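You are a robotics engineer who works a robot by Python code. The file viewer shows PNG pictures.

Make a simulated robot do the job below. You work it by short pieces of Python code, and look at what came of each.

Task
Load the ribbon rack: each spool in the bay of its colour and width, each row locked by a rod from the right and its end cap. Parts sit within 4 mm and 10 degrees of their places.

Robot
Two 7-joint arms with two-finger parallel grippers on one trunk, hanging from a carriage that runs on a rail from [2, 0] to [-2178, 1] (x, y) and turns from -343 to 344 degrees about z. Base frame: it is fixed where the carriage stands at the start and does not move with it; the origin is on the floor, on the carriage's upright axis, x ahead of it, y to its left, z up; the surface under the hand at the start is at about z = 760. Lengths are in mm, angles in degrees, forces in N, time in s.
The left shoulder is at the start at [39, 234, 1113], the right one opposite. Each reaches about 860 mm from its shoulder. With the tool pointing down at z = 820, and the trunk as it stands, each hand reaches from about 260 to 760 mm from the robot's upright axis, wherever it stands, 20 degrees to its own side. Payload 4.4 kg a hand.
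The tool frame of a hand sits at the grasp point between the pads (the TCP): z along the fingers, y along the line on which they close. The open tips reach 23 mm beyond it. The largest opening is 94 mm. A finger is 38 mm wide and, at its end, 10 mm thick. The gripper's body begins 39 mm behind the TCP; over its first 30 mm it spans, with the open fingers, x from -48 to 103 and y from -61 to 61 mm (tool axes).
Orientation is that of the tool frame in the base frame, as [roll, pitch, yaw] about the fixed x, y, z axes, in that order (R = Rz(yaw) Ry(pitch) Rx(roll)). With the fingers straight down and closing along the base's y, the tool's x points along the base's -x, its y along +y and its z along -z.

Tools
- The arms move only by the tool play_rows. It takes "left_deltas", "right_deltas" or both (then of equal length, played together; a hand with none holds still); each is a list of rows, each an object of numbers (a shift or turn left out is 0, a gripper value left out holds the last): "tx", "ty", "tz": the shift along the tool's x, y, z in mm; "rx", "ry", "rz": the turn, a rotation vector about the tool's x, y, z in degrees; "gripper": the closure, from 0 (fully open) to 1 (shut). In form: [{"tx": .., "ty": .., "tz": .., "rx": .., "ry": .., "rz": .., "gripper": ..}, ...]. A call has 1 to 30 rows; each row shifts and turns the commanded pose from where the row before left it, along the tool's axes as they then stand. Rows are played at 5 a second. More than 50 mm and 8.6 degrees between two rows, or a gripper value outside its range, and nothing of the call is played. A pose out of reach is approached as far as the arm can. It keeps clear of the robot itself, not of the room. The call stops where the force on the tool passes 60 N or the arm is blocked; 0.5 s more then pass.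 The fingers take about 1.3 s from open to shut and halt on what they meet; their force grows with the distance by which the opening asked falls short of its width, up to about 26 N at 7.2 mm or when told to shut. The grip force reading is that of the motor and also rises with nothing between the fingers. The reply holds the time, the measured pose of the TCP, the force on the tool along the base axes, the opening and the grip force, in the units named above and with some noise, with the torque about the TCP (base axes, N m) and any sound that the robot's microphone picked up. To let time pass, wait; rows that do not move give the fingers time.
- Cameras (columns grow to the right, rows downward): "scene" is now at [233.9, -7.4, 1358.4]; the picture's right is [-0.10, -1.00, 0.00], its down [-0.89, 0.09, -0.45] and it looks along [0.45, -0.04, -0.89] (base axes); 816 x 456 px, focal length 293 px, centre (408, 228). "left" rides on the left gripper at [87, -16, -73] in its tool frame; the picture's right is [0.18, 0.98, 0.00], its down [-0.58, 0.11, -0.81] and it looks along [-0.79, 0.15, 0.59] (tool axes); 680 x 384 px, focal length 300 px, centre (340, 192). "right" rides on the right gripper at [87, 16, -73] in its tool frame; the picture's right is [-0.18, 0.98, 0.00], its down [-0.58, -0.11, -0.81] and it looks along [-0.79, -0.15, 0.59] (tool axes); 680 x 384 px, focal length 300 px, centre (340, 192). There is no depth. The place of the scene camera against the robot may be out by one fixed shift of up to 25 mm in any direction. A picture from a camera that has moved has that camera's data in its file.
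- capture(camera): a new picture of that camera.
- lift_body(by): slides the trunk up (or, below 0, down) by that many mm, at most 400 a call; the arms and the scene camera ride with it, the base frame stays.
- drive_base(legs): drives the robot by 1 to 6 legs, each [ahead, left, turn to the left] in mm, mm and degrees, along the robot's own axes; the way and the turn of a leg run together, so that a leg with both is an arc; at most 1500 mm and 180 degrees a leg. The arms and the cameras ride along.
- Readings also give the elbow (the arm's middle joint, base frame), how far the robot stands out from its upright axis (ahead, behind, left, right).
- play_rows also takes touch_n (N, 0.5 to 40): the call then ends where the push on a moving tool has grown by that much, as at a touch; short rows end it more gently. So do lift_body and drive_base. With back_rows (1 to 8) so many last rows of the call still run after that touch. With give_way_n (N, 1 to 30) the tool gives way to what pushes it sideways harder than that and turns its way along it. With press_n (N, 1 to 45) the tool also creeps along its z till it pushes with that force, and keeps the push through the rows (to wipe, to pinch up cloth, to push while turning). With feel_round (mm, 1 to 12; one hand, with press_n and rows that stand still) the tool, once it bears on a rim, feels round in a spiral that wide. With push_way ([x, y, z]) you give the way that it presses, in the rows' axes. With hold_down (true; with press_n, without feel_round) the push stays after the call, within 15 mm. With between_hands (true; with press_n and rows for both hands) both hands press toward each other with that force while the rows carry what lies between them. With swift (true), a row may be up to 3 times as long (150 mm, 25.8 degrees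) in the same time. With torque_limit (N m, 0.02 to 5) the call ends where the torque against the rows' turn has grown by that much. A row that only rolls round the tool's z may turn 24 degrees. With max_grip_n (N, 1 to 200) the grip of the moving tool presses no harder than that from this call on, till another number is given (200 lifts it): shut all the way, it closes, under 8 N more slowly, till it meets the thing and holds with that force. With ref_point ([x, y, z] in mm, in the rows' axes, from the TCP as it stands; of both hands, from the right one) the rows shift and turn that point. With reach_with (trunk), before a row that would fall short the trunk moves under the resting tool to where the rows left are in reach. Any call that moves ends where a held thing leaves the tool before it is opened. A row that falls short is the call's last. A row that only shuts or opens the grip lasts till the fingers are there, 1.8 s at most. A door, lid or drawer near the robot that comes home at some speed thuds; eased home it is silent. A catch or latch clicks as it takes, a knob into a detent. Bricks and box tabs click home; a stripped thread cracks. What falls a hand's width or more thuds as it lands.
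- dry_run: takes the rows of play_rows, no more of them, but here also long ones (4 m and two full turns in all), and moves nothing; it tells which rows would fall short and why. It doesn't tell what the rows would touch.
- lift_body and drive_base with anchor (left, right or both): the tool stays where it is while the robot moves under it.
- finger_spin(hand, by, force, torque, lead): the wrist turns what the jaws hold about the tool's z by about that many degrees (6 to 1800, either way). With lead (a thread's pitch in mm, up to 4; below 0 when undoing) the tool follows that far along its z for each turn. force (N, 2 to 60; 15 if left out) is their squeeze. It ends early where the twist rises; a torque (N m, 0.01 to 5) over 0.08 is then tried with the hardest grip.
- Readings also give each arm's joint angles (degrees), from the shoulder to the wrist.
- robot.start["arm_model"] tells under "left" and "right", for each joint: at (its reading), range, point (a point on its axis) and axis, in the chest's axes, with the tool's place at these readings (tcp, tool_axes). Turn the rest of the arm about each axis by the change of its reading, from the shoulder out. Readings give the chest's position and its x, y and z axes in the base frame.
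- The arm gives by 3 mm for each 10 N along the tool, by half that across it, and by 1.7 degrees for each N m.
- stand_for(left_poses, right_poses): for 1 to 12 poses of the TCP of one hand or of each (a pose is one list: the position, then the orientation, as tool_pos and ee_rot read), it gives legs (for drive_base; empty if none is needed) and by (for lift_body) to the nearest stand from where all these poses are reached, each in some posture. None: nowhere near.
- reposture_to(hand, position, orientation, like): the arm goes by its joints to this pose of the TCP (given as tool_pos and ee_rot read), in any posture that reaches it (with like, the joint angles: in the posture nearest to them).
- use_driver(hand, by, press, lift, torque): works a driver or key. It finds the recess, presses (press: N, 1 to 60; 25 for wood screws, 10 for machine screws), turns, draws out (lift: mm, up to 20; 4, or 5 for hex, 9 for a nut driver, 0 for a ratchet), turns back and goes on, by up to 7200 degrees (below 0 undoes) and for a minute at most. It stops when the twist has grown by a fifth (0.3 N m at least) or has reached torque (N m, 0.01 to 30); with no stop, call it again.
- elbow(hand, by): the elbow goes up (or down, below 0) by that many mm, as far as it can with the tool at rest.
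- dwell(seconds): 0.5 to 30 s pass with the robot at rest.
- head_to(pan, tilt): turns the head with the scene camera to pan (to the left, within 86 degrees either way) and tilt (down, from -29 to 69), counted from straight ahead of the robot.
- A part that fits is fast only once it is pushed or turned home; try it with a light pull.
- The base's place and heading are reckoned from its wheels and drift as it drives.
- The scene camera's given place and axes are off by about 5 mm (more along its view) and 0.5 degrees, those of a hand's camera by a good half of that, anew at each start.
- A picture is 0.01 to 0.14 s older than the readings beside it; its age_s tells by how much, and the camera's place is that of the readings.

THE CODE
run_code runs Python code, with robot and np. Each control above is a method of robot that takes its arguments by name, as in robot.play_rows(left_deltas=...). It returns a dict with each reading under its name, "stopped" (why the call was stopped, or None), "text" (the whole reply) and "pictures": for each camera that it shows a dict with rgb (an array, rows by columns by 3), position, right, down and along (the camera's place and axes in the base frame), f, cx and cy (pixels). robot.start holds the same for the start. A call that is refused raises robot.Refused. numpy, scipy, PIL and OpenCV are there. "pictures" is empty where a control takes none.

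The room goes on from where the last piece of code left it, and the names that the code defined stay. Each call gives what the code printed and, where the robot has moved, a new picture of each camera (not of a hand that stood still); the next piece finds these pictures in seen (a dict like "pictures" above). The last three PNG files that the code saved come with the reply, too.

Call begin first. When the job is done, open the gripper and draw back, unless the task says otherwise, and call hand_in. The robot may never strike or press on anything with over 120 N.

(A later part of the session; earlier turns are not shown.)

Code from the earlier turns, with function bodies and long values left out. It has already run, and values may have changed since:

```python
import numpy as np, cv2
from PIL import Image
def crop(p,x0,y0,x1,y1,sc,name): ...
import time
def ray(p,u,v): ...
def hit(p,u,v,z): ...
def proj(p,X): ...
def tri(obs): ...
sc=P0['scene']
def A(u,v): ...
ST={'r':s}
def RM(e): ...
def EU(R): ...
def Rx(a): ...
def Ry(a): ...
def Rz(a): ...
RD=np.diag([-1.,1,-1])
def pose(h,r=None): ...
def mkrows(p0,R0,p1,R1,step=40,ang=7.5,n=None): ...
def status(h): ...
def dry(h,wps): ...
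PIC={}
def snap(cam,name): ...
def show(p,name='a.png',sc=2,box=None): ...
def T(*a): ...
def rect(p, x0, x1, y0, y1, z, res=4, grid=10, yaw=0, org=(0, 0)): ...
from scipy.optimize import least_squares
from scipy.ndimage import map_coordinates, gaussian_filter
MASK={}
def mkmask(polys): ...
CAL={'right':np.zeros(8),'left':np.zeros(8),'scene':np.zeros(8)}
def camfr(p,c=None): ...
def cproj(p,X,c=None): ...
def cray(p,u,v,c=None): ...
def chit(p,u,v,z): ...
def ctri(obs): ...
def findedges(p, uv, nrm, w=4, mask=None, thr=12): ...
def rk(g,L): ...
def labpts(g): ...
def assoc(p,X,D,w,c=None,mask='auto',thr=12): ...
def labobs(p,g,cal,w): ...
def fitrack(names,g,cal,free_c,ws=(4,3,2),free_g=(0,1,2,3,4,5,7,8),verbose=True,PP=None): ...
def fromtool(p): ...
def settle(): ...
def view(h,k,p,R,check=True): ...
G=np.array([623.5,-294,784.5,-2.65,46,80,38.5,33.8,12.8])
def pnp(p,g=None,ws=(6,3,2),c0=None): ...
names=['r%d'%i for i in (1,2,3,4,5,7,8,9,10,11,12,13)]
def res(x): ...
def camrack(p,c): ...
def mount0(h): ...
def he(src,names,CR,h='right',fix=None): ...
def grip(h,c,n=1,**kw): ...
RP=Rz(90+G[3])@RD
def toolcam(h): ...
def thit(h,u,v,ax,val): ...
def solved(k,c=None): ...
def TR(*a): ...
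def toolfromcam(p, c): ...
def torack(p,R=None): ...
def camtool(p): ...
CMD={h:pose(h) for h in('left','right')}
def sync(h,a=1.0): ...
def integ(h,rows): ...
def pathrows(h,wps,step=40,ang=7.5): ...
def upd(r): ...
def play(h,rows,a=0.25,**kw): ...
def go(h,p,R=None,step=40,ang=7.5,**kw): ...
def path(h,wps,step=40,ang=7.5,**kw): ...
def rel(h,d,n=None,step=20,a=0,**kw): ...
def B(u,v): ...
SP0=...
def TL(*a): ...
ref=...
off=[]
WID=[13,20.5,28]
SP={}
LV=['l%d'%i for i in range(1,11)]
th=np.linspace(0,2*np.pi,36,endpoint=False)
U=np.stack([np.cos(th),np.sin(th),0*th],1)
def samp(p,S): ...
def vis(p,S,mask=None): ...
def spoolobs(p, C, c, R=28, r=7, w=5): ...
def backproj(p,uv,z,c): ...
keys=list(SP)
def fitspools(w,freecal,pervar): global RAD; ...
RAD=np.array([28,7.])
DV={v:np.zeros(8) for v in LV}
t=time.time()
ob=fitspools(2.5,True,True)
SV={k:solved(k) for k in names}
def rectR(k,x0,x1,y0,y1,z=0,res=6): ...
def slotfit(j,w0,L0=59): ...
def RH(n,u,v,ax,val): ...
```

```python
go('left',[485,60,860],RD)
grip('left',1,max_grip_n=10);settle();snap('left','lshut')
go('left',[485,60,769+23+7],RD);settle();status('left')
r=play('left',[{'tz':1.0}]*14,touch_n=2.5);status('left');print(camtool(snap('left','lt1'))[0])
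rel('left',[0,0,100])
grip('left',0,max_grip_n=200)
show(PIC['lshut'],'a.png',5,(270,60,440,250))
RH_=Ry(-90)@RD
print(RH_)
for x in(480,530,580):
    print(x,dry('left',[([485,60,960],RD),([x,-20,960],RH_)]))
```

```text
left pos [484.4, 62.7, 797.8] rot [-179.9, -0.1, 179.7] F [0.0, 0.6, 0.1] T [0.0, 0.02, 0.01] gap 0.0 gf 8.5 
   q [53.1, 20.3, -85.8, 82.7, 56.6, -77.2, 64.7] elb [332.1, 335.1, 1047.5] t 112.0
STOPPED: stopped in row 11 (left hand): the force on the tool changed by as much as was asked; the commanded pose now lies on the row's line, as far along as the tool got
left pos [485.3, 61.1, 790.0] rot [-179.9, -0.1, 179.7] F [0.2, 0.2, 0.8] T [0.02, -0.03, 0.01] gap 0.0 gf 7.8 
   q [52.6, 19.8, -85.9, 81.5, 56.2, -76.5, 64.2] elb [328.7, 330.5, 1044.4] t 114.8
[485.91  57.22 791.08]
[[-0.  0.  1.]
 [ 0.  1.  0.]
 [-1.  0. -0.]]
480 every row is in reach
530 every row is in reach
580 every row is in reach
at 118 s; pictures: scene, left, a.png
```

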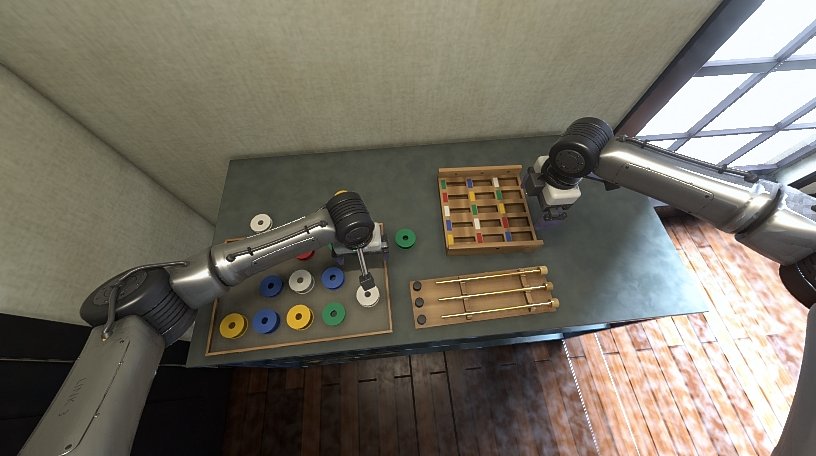

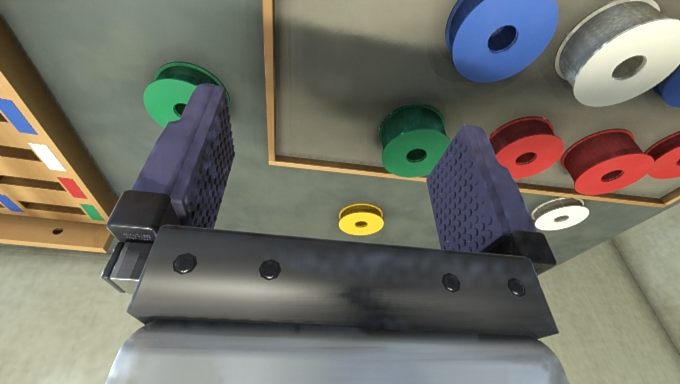

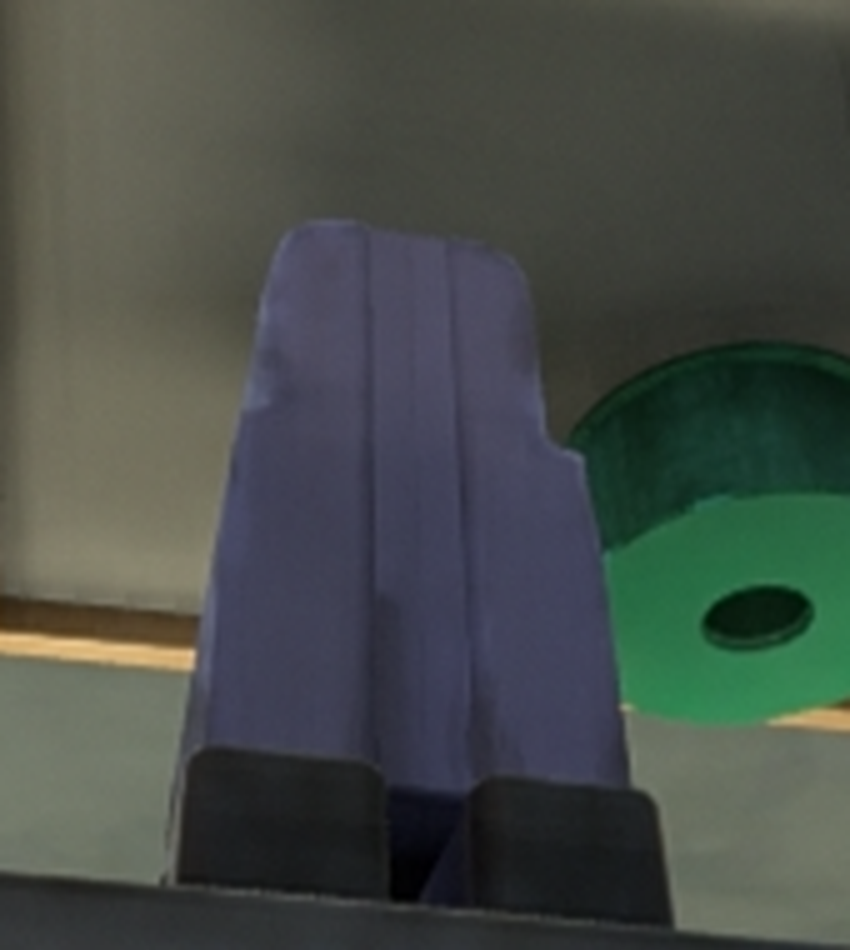

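```python
for n,(u,v) in dict(seamtop=(412,234),seambot=(425,790),padL=(368,228),padR=(450,240),stepin=(548,440),stepout=(582,458),blkL_in=(380,768),blkR_in=(475,782),blkR_out=(655,797),blkL_out=(190,755)).items():
    print(n,thit('left',270+u/5,60+v/5,0,19))
RHL=Ry(-90)@RD
path('left',[([485,100,960],RD),([520,20,960],RHL)]);status('left')
print(dry('right',[([520,-250,1060],Rz(90)@RD),([535,20,1060],Rz(90)@RD),([535,20,960+33],None)]))
for j in(1,-1):
    for i in(-2,0,1,2):
        print(j,i,dry('right',[(rk(G,[46*i,80*j,100]),RP),(rk(G,[46*i,80*j,50]),RP)]))
```

```text
seamtop [19.    0.65 21.07]
seambot [ 19.     0.22 -29.04]
padL [19.   -2.82 20.97]
padR [19.    3.66 21.06]
stepin [19.    9.92  0.67]
stepout [19.   12.28 -0.64]
blkL_in [ 19.    -2.41 -27.86]
blkR_in [ 19.     3.22 -28.16]
blkR_out [ 19.    14.22 -27.93]
blkL_out [ 19.   -13.35 -28.28]
left pos [520.7, 18.5, 960.6] rot [91.3, 89.8, 91.4] F [-0.2, 0.7, 0.0] T [0.0, -0.01, -0.04] gap 93.5 gf 0.1 
   q [56.5, 19.3, -102.3, 102.0, -36.7, -91.0, 103.7] elb [338.5, 328.7, 1056.2] t 121.5
every row is in reach
1 -2 every row is in reach
1 0 every row is in reach
1 1 every row is in reach
1 2 right hand would fall short: row 1, 2 (row 1: the arm is stretched; short by 15.0 mm and 0.0 degrees; the last pose is in reach with the trunk moved by -100.0 mm; with reach_with the robot looks for a place from which the rows are in reach)
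-1 -2 every row is in reach
-1 0 every row is in reach
-1 1 every row is in reach
-1 2 right hand would fall short: row 1, 2 (row 1: the arm is stretched; short by 21.0 mm and 0.0 degrees; the last pose is in reach with the trunk moved by -150.0 mm; with reach_with the robot looks for a place from which the rows are in reach)
at 121 s; pictures: scene, left
```

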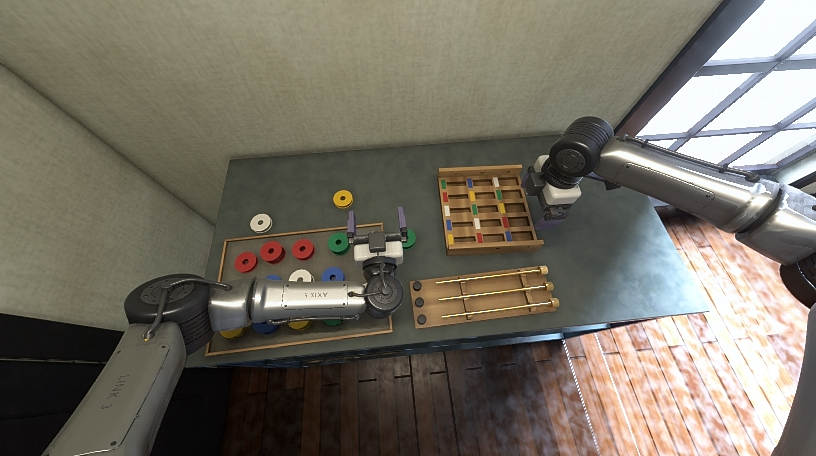

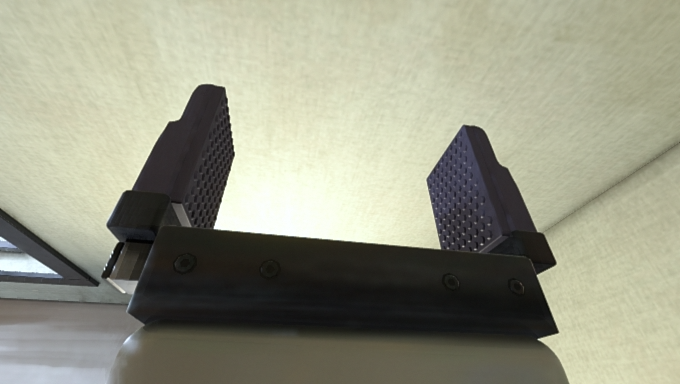

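```python
def az(p,u,v):
    o,d=ray(p,u,v);return o[:2],d[:2]/np.linalg.norm(d[:2])
def isect(L):
    A_=np.zeros((2,2));b=np.zeros(2)
    for o,d in L:
        M=np.eye(2)-np.outer(d,d);A_+=M;b+=M@o
    return np.linalg.solve(A_,b)
L=[az(PIC['l5'],1160/2,510/2),az(PIC['l5'],1360/2,700/2),az(PIC['l6'],1100/2,590/2),az(PIC['l6'],1230/2,768/2),az(seen['left'],680,145),az(PIC['s1'],0,68)]
print(L);print(isect(L))
upd(robot.head_to(pan=60,tilt=40));show(snap('scene','sl'),'a.png',1.5)
upd(robot.head_to(pan=-60,tilt=40));show(snap('scene','sr'),'b.png',1.5)
upd(robot.head_to(pan=-15,tilt=60))
```

```text
[(array([502.4, 111.2]), array([0.51, 0.86])), (array([502.4, 111.2]), array([0.51, 0.86])), (array([504.7, 299.4]), array([0.63, 0.78])), (array([504.7, 299.4]), array([0.63, 0.78])), (array([447.6,   0.3]), array([0.5 , 0.87])), (array([233.8,  -7.4]), array([0.64, 0.77]))]
[915.34 810.84]
at 127 s; pictures: scene, left, a.png, b.png
```

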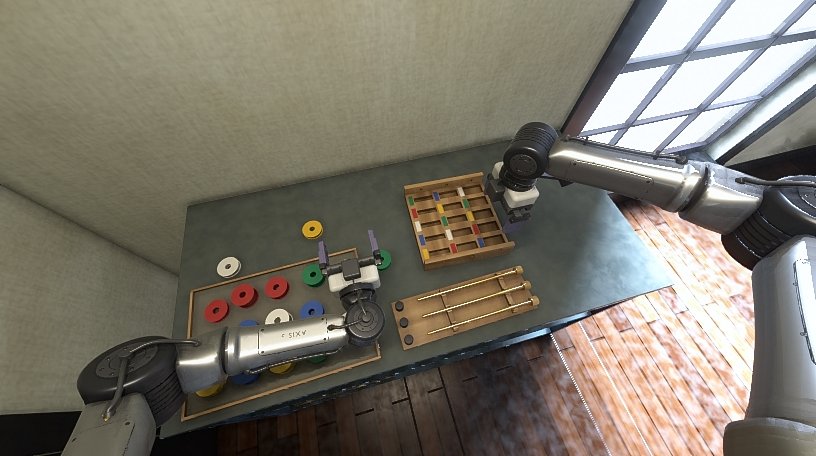

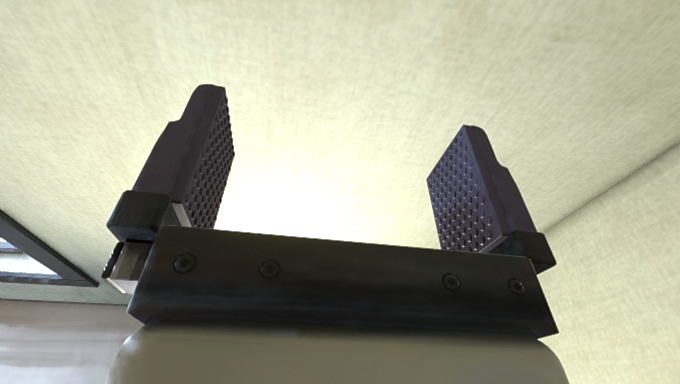

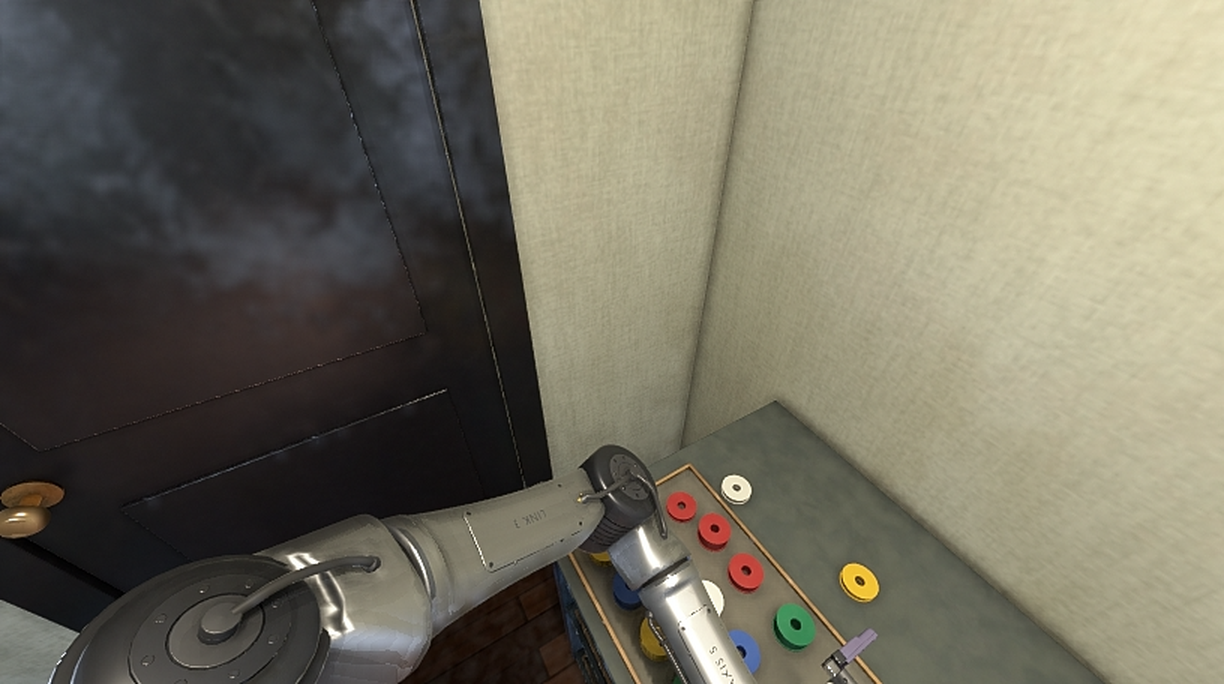

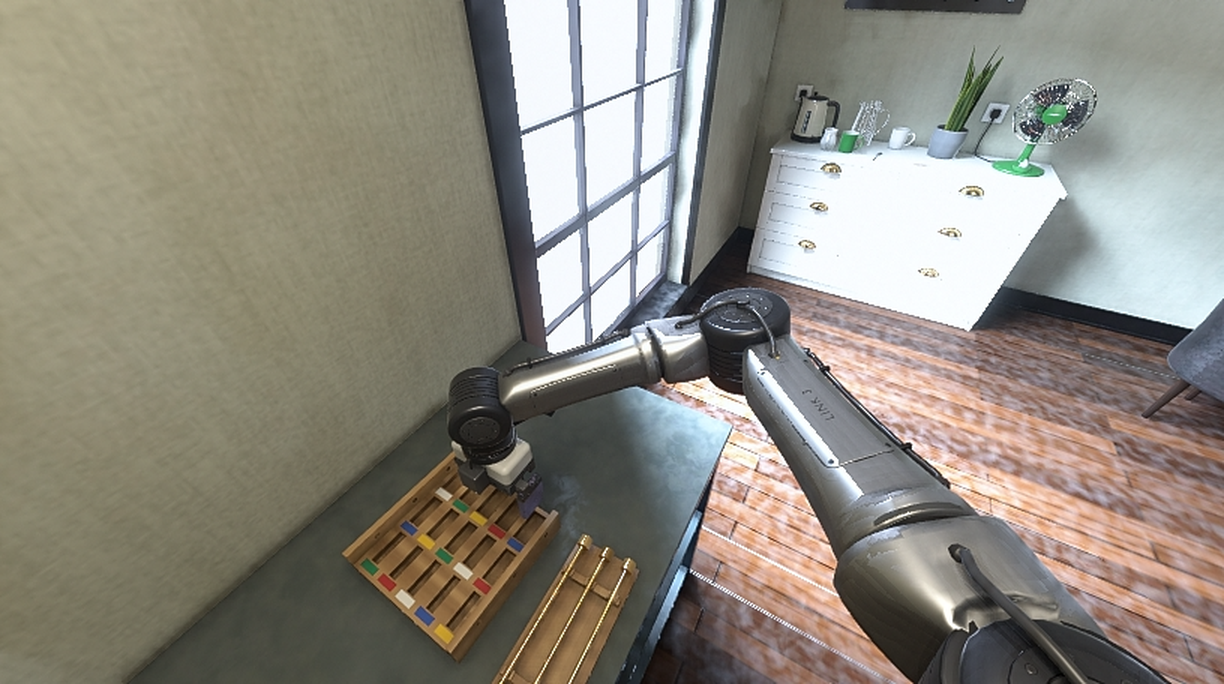

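```python
WD={'n':14,'m':22,'w':30}
LOOSE=set(keys)
BAY={}
for j,(w,cols) in {1:('n','yellow blue white red green'),0:('m','red white green yellow blue'),-1:('w','blue red yellow green white')}.items():
    for i,c_ in zip(range(-2,3),cols.split()): BAY[c_+'_'+w]=(i,j)
def gv(gap): return float(np.clip(1-gap/94.,0,1))
def pickyaw(k,opn=68):
    C=SP[k];best=None
    for a in range(-60,61,5):
        pts=np.array([[x,sg*y,0] for x in np.linspace(-19,19,9) for y in(opn/2,opn/2+13) for sg in(1,-1)])@Rz(a).T+C
        cl=min([np.linalg.norm(pts[:,:2]-SP[o][:2],axis=1).min()-28 for o in LOOSE if o!=k]+[99])
        sc_=min(cl,9)-abs(a)*.02
        if best is None or sc_>best[0]: best=(sc_,a,cl)
    return best[1:]
def refit(k,p,ws=(8,4,2.5)):
    C=SP[k].copy();c=CAL[p['cam']]
    for w in ws:
        o=spoolobs(p,C,c,28,8,w)
        if o is None: return None
        Q=backproj(p,o[:,1:],C[2],c)[:,:2];rad=np.where(o[:,0]>0,28,8)
        f=least_squares(lambda x:np.linalg.norm(Q-x,axis=1)-rad,C[:2],loss='soft_l1',f_scale=.3);C[:2]=f.x
    return C,len(o),np.median(np.abs(f.fun))
def pick(k,look=True):
    w=WD[k[-1]];yaw,cl=pickyaw(k);R=Rz(yaw)@RD
    floor=SP[k][2]-w
    floor=767.6 if floor>764 else 761.0
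    zg=floor+23+1.6
    C=SP[k].copy()
    wps=[([C[0],C[1],zg+65],R)]
    if CMD['left'][1][2,2]>-0.9: wps=[([min(C[0],500),max(C[1],60),940],R)]+wps
    t=dry('left',wps+[([C[0],C[1],zg],R)]);assert 'every row' in t,t
    r=path('left',wps);assert not r['stopped'];settle()
    p=snap('left','pick_'+k);f=refit(k,p);assert f is not None
    # spool relative to the hand, from the camera alone
    tp,tR=camtool(p);d=f[0]-tp
    print(k,'yaw',yaw,'clear %.1f'%cl,'refit shift',f[0]-C,f[1],round(f[2],2),'rel',d)
    assert np.linalg.norm(d[:2])<8
    grip('left',gv(68))
    rel('left',[d[0],d[1],-30]);
    r=rel('left',[0,0,zg-CMD['left'][0][2]],step=5,touch_n=4)
    if r['stopped']:
        status('left');assert pose('left')[0][2]<zg+3.5;rel('left',[0,0,1.5])
    grip('left',1,max_grip_n=18);settle();status('left')
    gap=ST['r']['left_finger_gap'];assert 50<gap<58,gap
    r=rel('left',[0,0,20],step=10);r=rel('left',[0,0,70],step=35)
    LOOSE.discard(k)
    return snap('left','held_'+k)
p=pick('yellow_w');status('left');show(p,'a.png');show(PIC['pick_yellow_w'],'b.png')
```

```text
yellow_w yaw -45 clear 11.2 refit shift [-1.05 -1.55  0.  ] 25 0.2 rel [ -0.61   2.9  -59.26]
left pos [371.2, 229.6, 790.9] rot [-180.0, 0.4, 135.3] F [0.2, 0.1, 0.3] T [-0.03, 0.02, -0.02] gap 55.1 gf 14.4 
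   q [70.1, 45.0, -121.1, 110.0, 55.6, -55.1, 35.4] elb [302.3, 482.1, 1152.1] t 137.7
left pos [369.4, 230.9, 883.7] rot [-179.9, 0.3, 135.4] F [-1.3, 0.5, 0.4] T [-0.03, -0.02, -0.02] gap 55.1 gf 14.4 
   q [80.2, 50.7, -119.3, 122.1, 62.6, -63.0, 35.1] elb [288.9, 507.7, 1205.0] t 139.3
at 139 s; pictures: scene, left, a.png, b.png
```

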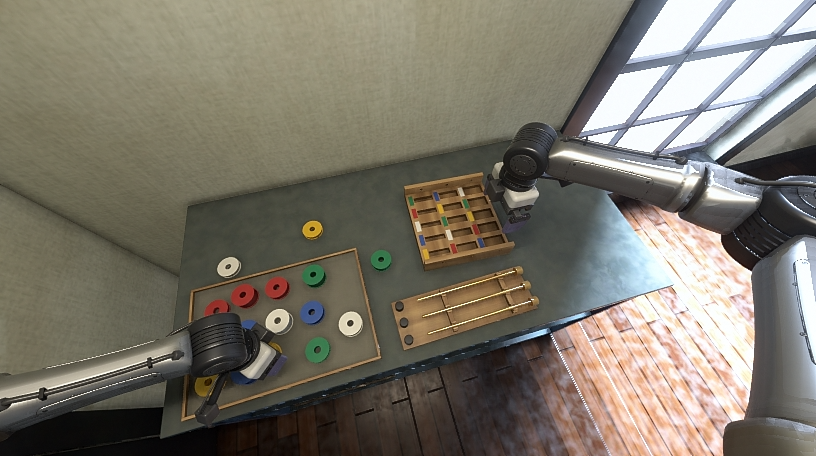

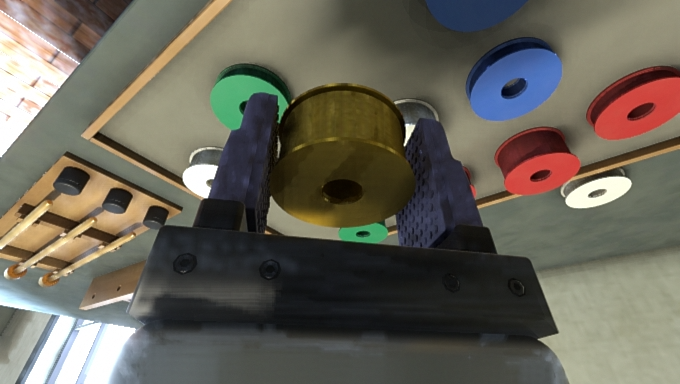

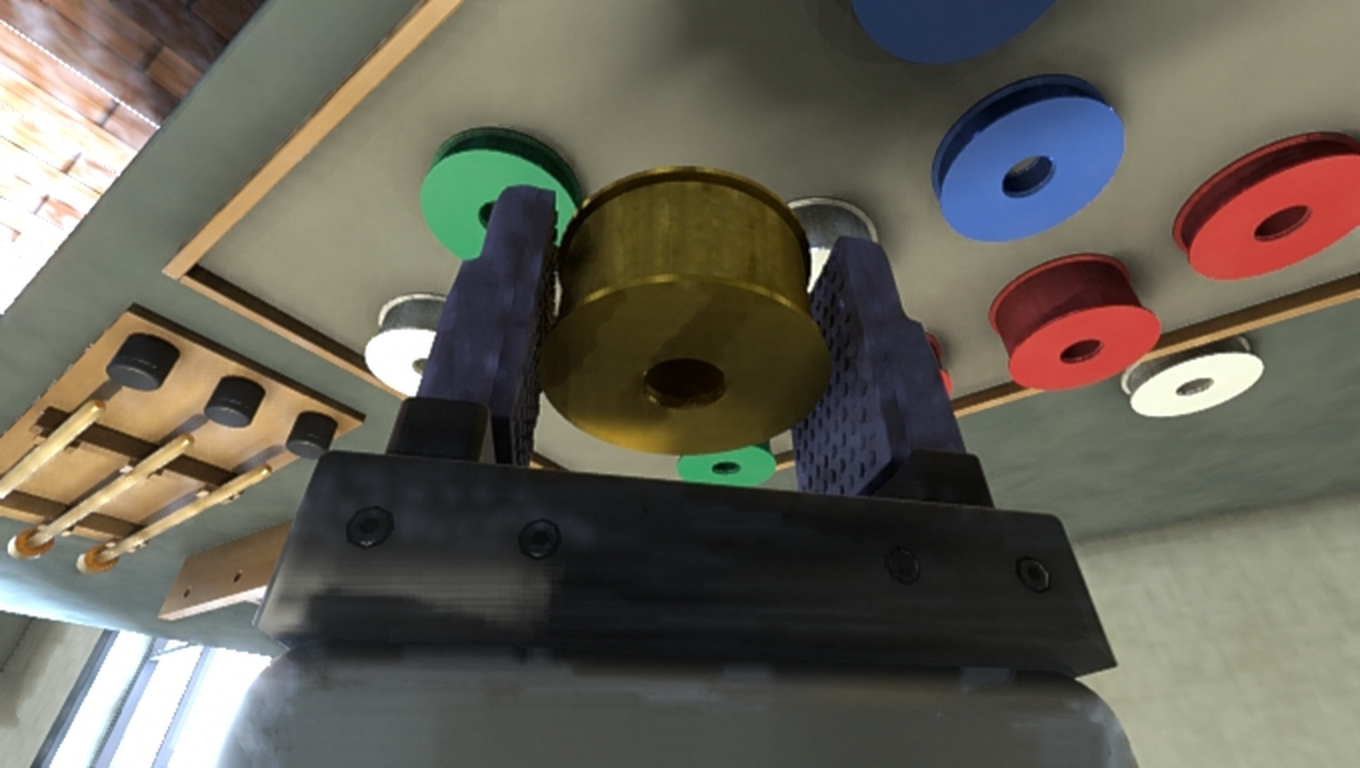

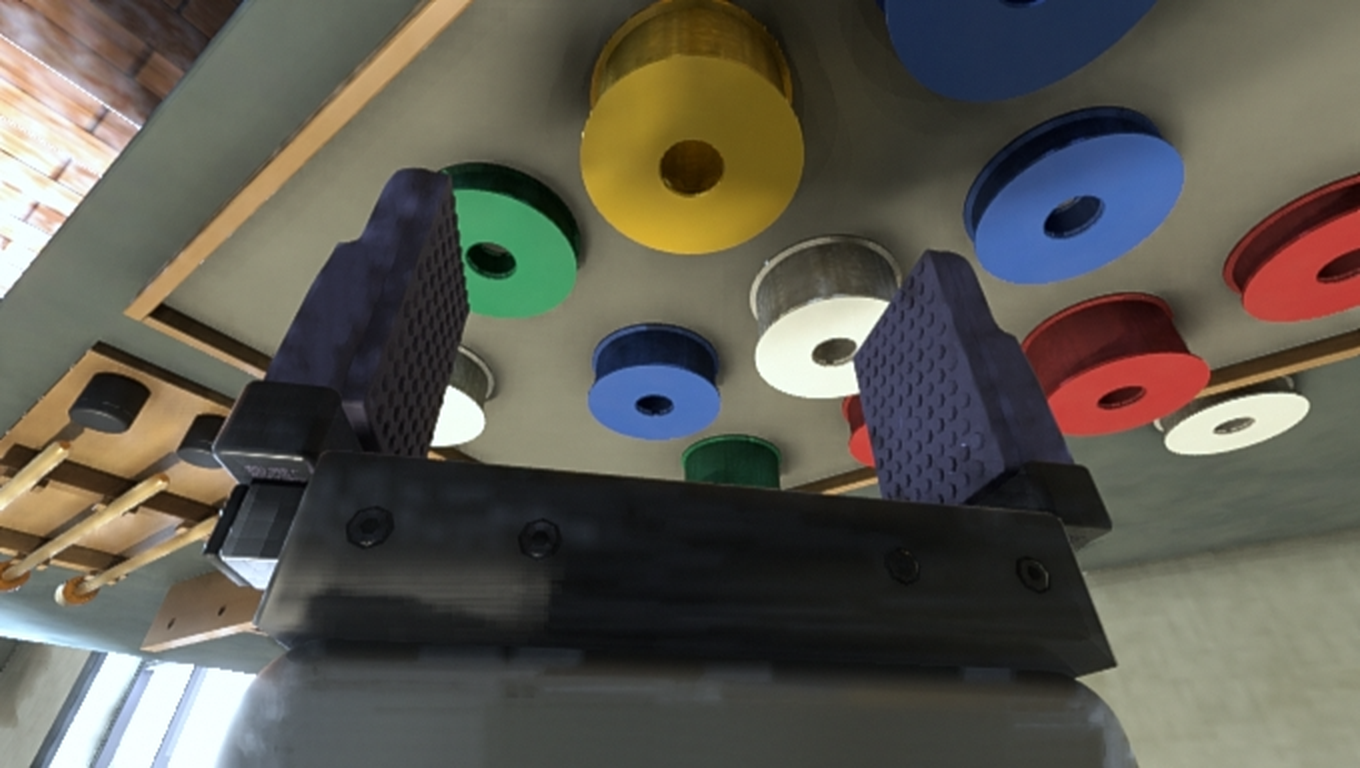

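```python
def circ(C,ax,r,n=72):
    ax=np.asarray(ax,float);ax=ax/np.linalg.norm(ax);a=np.cross(ax,[0,0,1] if abs(ax[2])<.9 else [1,0,0]);a/=np.linalg.norm(a);b=np.cross(ax,a)
    t=np.linspace(0,2*np.pi,n,endpoint=False)
    return np.asarray(C,float)+r*(np.outer(np.cos(t),a)+np.outer(np.sin(t),b))
def overlay(p,sets,name,sc=3,box=None,cam=None,c=None):
    cam=cam or p;H,W=p['rgb'].shape[:2];x0,y0,x1,y1=box or (0,0,W,H)
    im=np.array(Image.fromarray(p['rgb'][y0:y1,x0:x1]).resize((int((x1-x0)*sc),int((y1-y0)*sc)),Image.LANCZOS))
    for S in sets:
        S=np.atleast_2d(np.asarray(S,float));o,Rc,_,_=camfr(cam,c);S=S[(S-o)@Rc[:,2]>10]
        if len(S)==0: continue
        for u,v in (cproj(cam,S,c)-[x0,y0])*sc:
            if abs(u)<5000 and abs(v)<5000: cv2.circle(im,(int(round(u-.5)),int(round(v-.5))),1,(255,0,255),-1)
    if name: Image.fromarray(im).save(name)
    return im
def spoolsets(C,ax,w):
    ax=np.asarray(ax,float);C=np.asarray(C,float)
    return [circ(C+ax*w/2,ax,28),circ(C-ax*w/2,ax,28),circ(C+ax*w/2,ax,8,24),circ(C-ax*w/2,ax,8,24)]
overlay(PIC['held_yellow_w'],spoolsets([0,0,24.6-15],[0,0,1],30),'a.png',4,(230,60,460,250),cam=toolcam('left'))
HO=np.array([540.,-20,950])
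def tohandover(k,d,lean=0):
    w=WD[k[-1]];zs=24.6-w/2
    RL=Rx(-lean)@RHL;RR=Rx(-lean)@Rz(90)@RD;up=-RR[:,2]
    wl=[([450,120,950],Ry(-35)@RD),(HO-[zs,0,0],RL)]
    wr=[([540,-200,1075],RR),(HO+up*(51-d+65),RR)]
    for h,wp in(('left',wl),('right',wr)):
        t=dry(h,wp);assert 'every row' in t,t
        r=path(h,wp);assert not r['stopped']
    grip('right',gv(w+16));settle()
tohandover('yellow_w',20);status('left');status('right')
p=snap('right','ho1');overlay(p,spoolsets([0,0,31+65],[0,1,0],30),'b.png',2,cam=toolcam('right'))
```

```text
left pos [530.6, -19.7, 948.4] rot [67.4, 89.8, 67.5] F [-0.6, 0.3, 0.4] T [-0.03, -0.02, 0.0] gap 55.1 gf 14.4 
   q [64.9, 10.3, -113.9, 94.7, -27.1, -95.6, 113.5] elb [371.9, 272.1, 1091.8] t 146.6
right pos [541.8, -20.7, 1045.8] rot [-179.9, -0.1, -90.3] F [0.1, 0.3, 0.2] T [-0.03, -0.01, 0.0] gap 45.5 gf 0.0 
   q [84.5, 17.4, -91.0, 87.8, 84.8, -87.1, -19.1] elb [402.9, -316.2, 1228.3] t 146.6
at 147 s; pictures: scene, right, left, a.png, b.png
```

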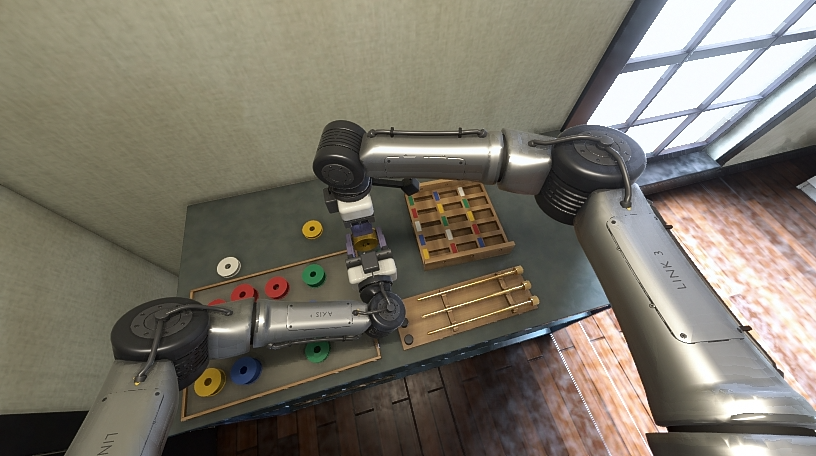

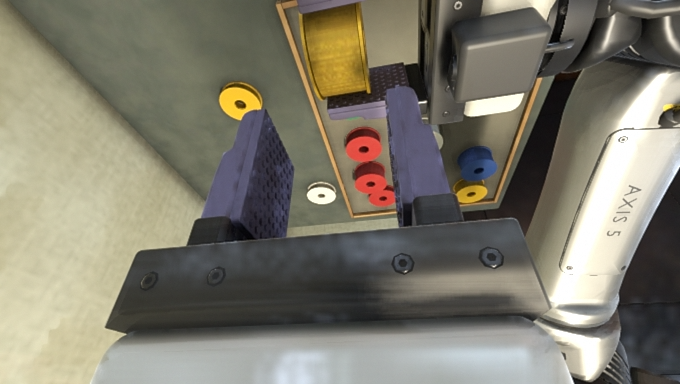

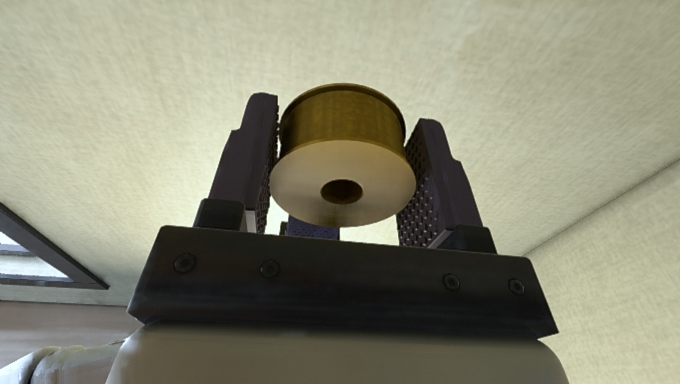

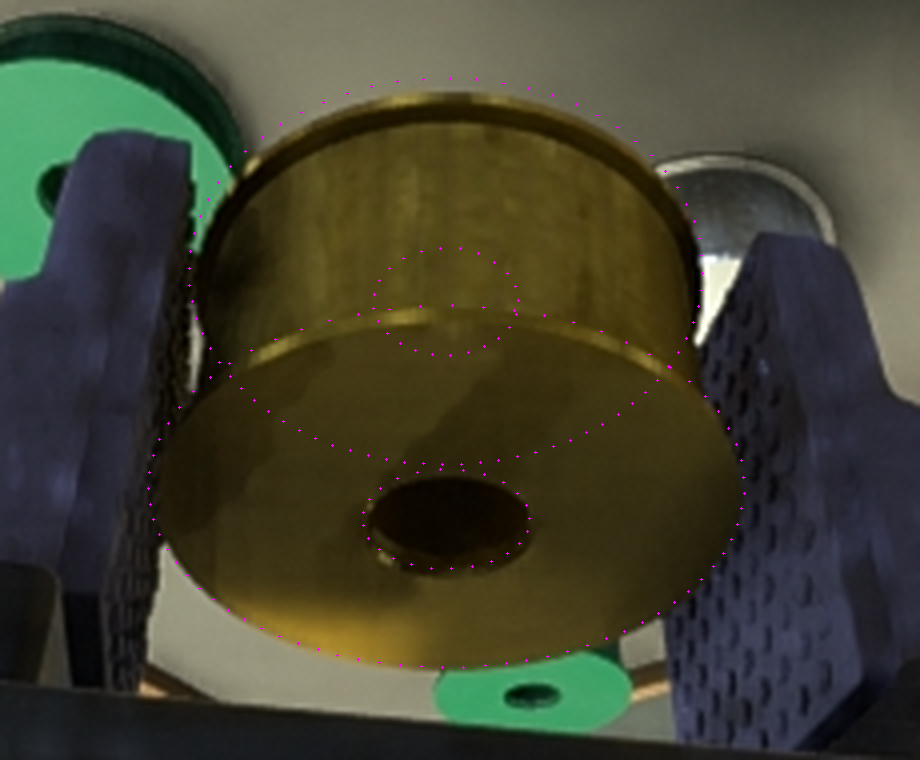

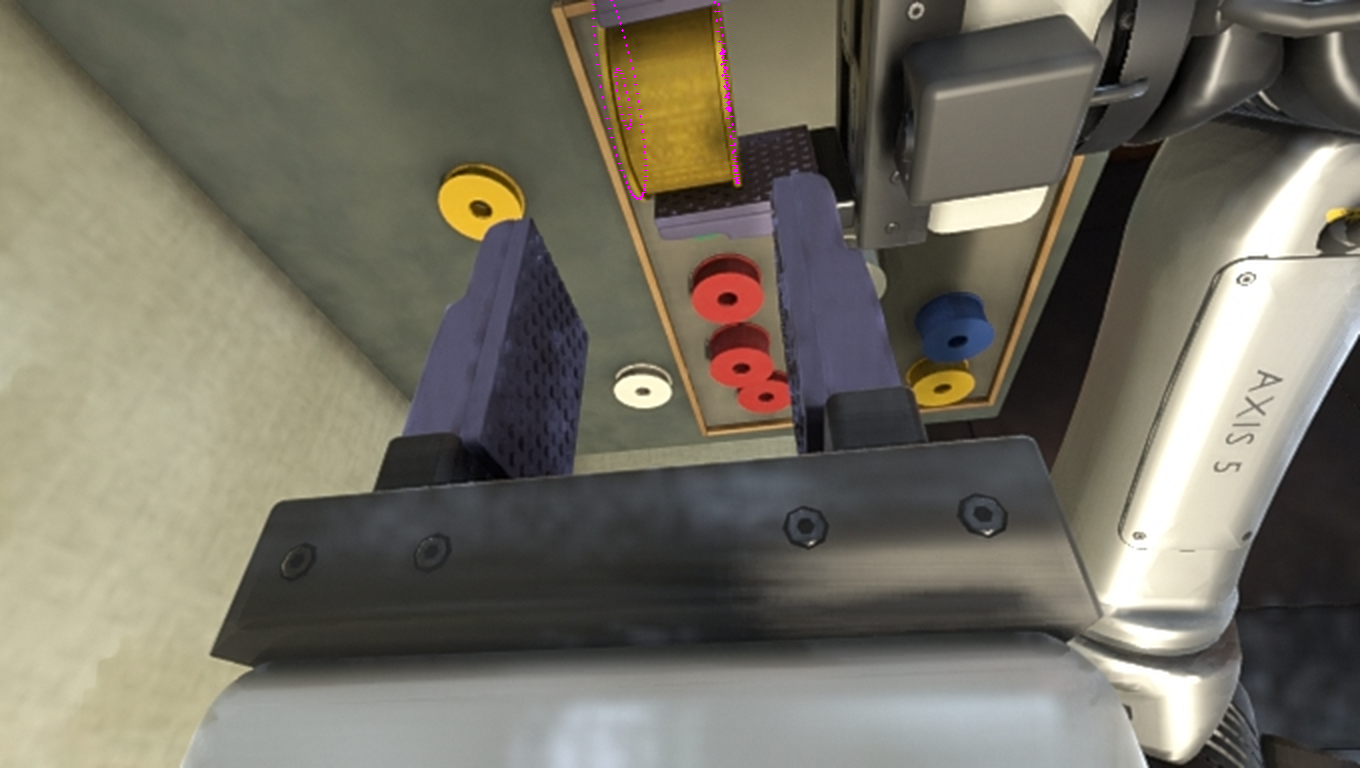

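```python
r=rel('right',[0,0,-30],step=15);r=rel('right',[0,0,-35],step=5,touch_n=4);settle();status('right');status('left')
p=snap('right','ho2');overlay(p,spoolsets([0,0,31],[0,1,0],28),'b.png',4,(220,0,470,250),cam=toolcam('right'))
show(snap('left','ho2l'),'a.png',4,(220,60,470,260))
```

```text
right pos [541.7, -19.5, 983.2] rot [-179.9, -0.1, -90.3] F [0.0, 0.1, 0.1] T [-0.01, 0.02, -0.03] gap 45.5 gf 0.0 
   q [79.1, 16.5, -93.3, 85.0, 80.0, -82.8, -20.3] elb [399.3, -312.1, 1193.4] t 149.8
left pos [530.3, -19.7, 948.4] rot [67.4, 89.7, 67.5] F [-0.5, 0.4, -0.3] T [0.0, -0.02, 0.02] gap 55.1 gf 14.2 
   q [64.9, 10.3, -113.9, 94.7, -27.1, -95.6, 113.5] elb [371.9, 272.1, 1091.8] t 149.8
at 150 s; pictures: scene, right, b.png, a.png
```

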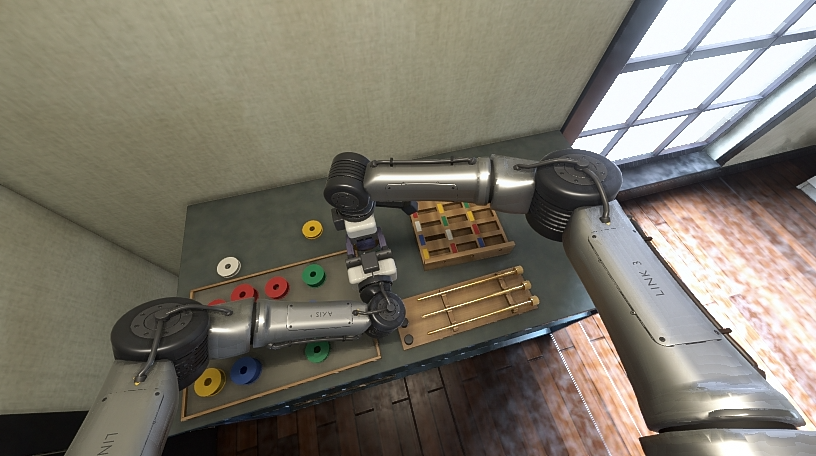

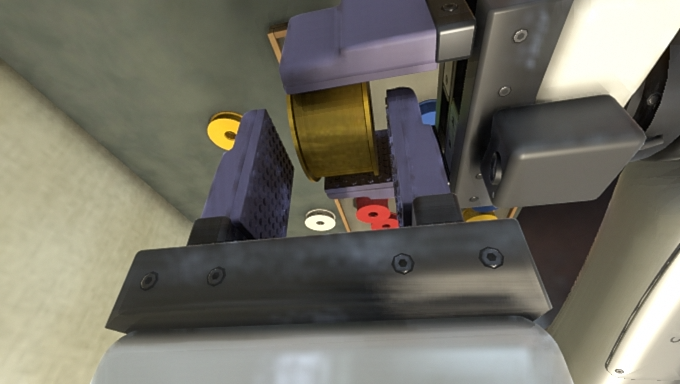

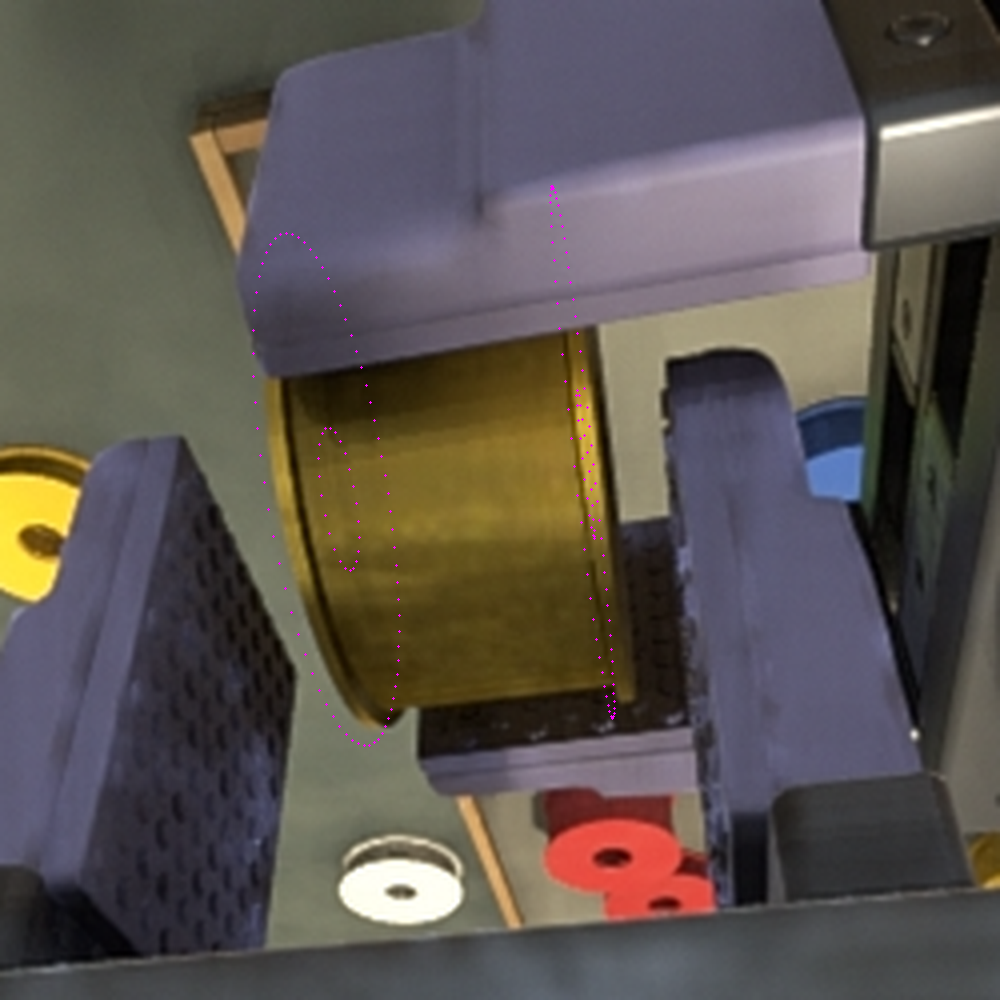

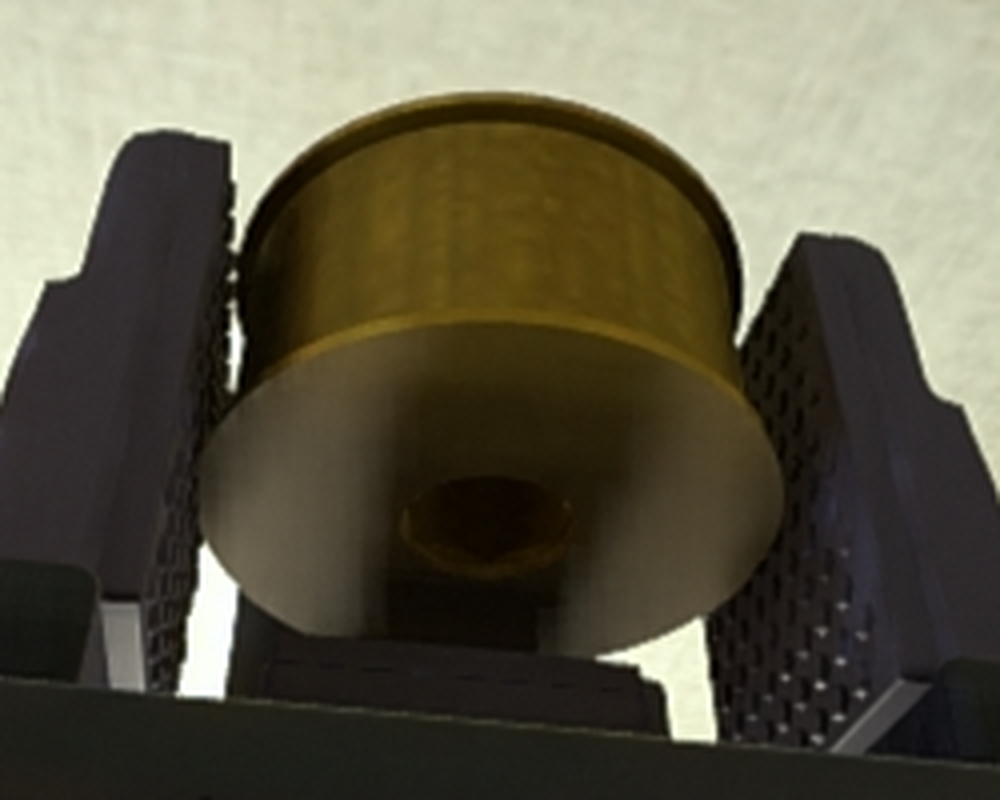

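```python
WD={'n':12,'m':20,'w':28}
rel('right',[-1.5,0,-2.5])
grip('right',1,max_grip_n=200);settle();status('right');status('left')
grip('left',gv(76));settle();status('right')
rel('left',[-30,0,0],step=10);rel('left',[-50,0,0],step=25)
go('left',[430,150,950],Ry(-45)@RD);grip('left',0)
p=snap('right','ho3');overlay(p,spoolsets([0,0,31],[0,1,0],28),'b.png',4,(220,0,470,250),cam=toolcam('right'))
```

```text
right pos [539.3, -19.3, 981.3] rot [-180.0, -0.1, -90.2] F [1.0, -0.5, 0.8] T [0.01, 0.02, 0.06] gap 30.0 gf 26.5 
   q [78.9, 16.6, -93.4, 85.3, 79.8, -82.7, -20.0] elb [399.0, -310.5, 1192.5] t 151.9
left pos [530.1, -19.6, 948.4] rot [53.9, 89.7, 53.8] F [-1.6, 1.1, 0.0] T [-0.02, -0.04, -0.05] gap 55.1 gf 14.7 
   q [65.0, 10.4, -113.9, 94.8, -27.2, -95.6, 113.5] elb [373.2, 274.1, 1093.4] t 151.9
right pos [539.1, -19.3, 981.1] rot [-179.9, -0.1, -90.3] F [0.7, 0.4, -0.9] T [-0.02, -0.02, -0.02] gap 30.0 gf 26.2 
   q [78.9, 16.6, -93.4, 85.4, 79.8, -82.7, -19.9] elb [399.0, -310.5, 1192.5] t 153.3
at 158 s; pictures: scene, right, left, b.png
```

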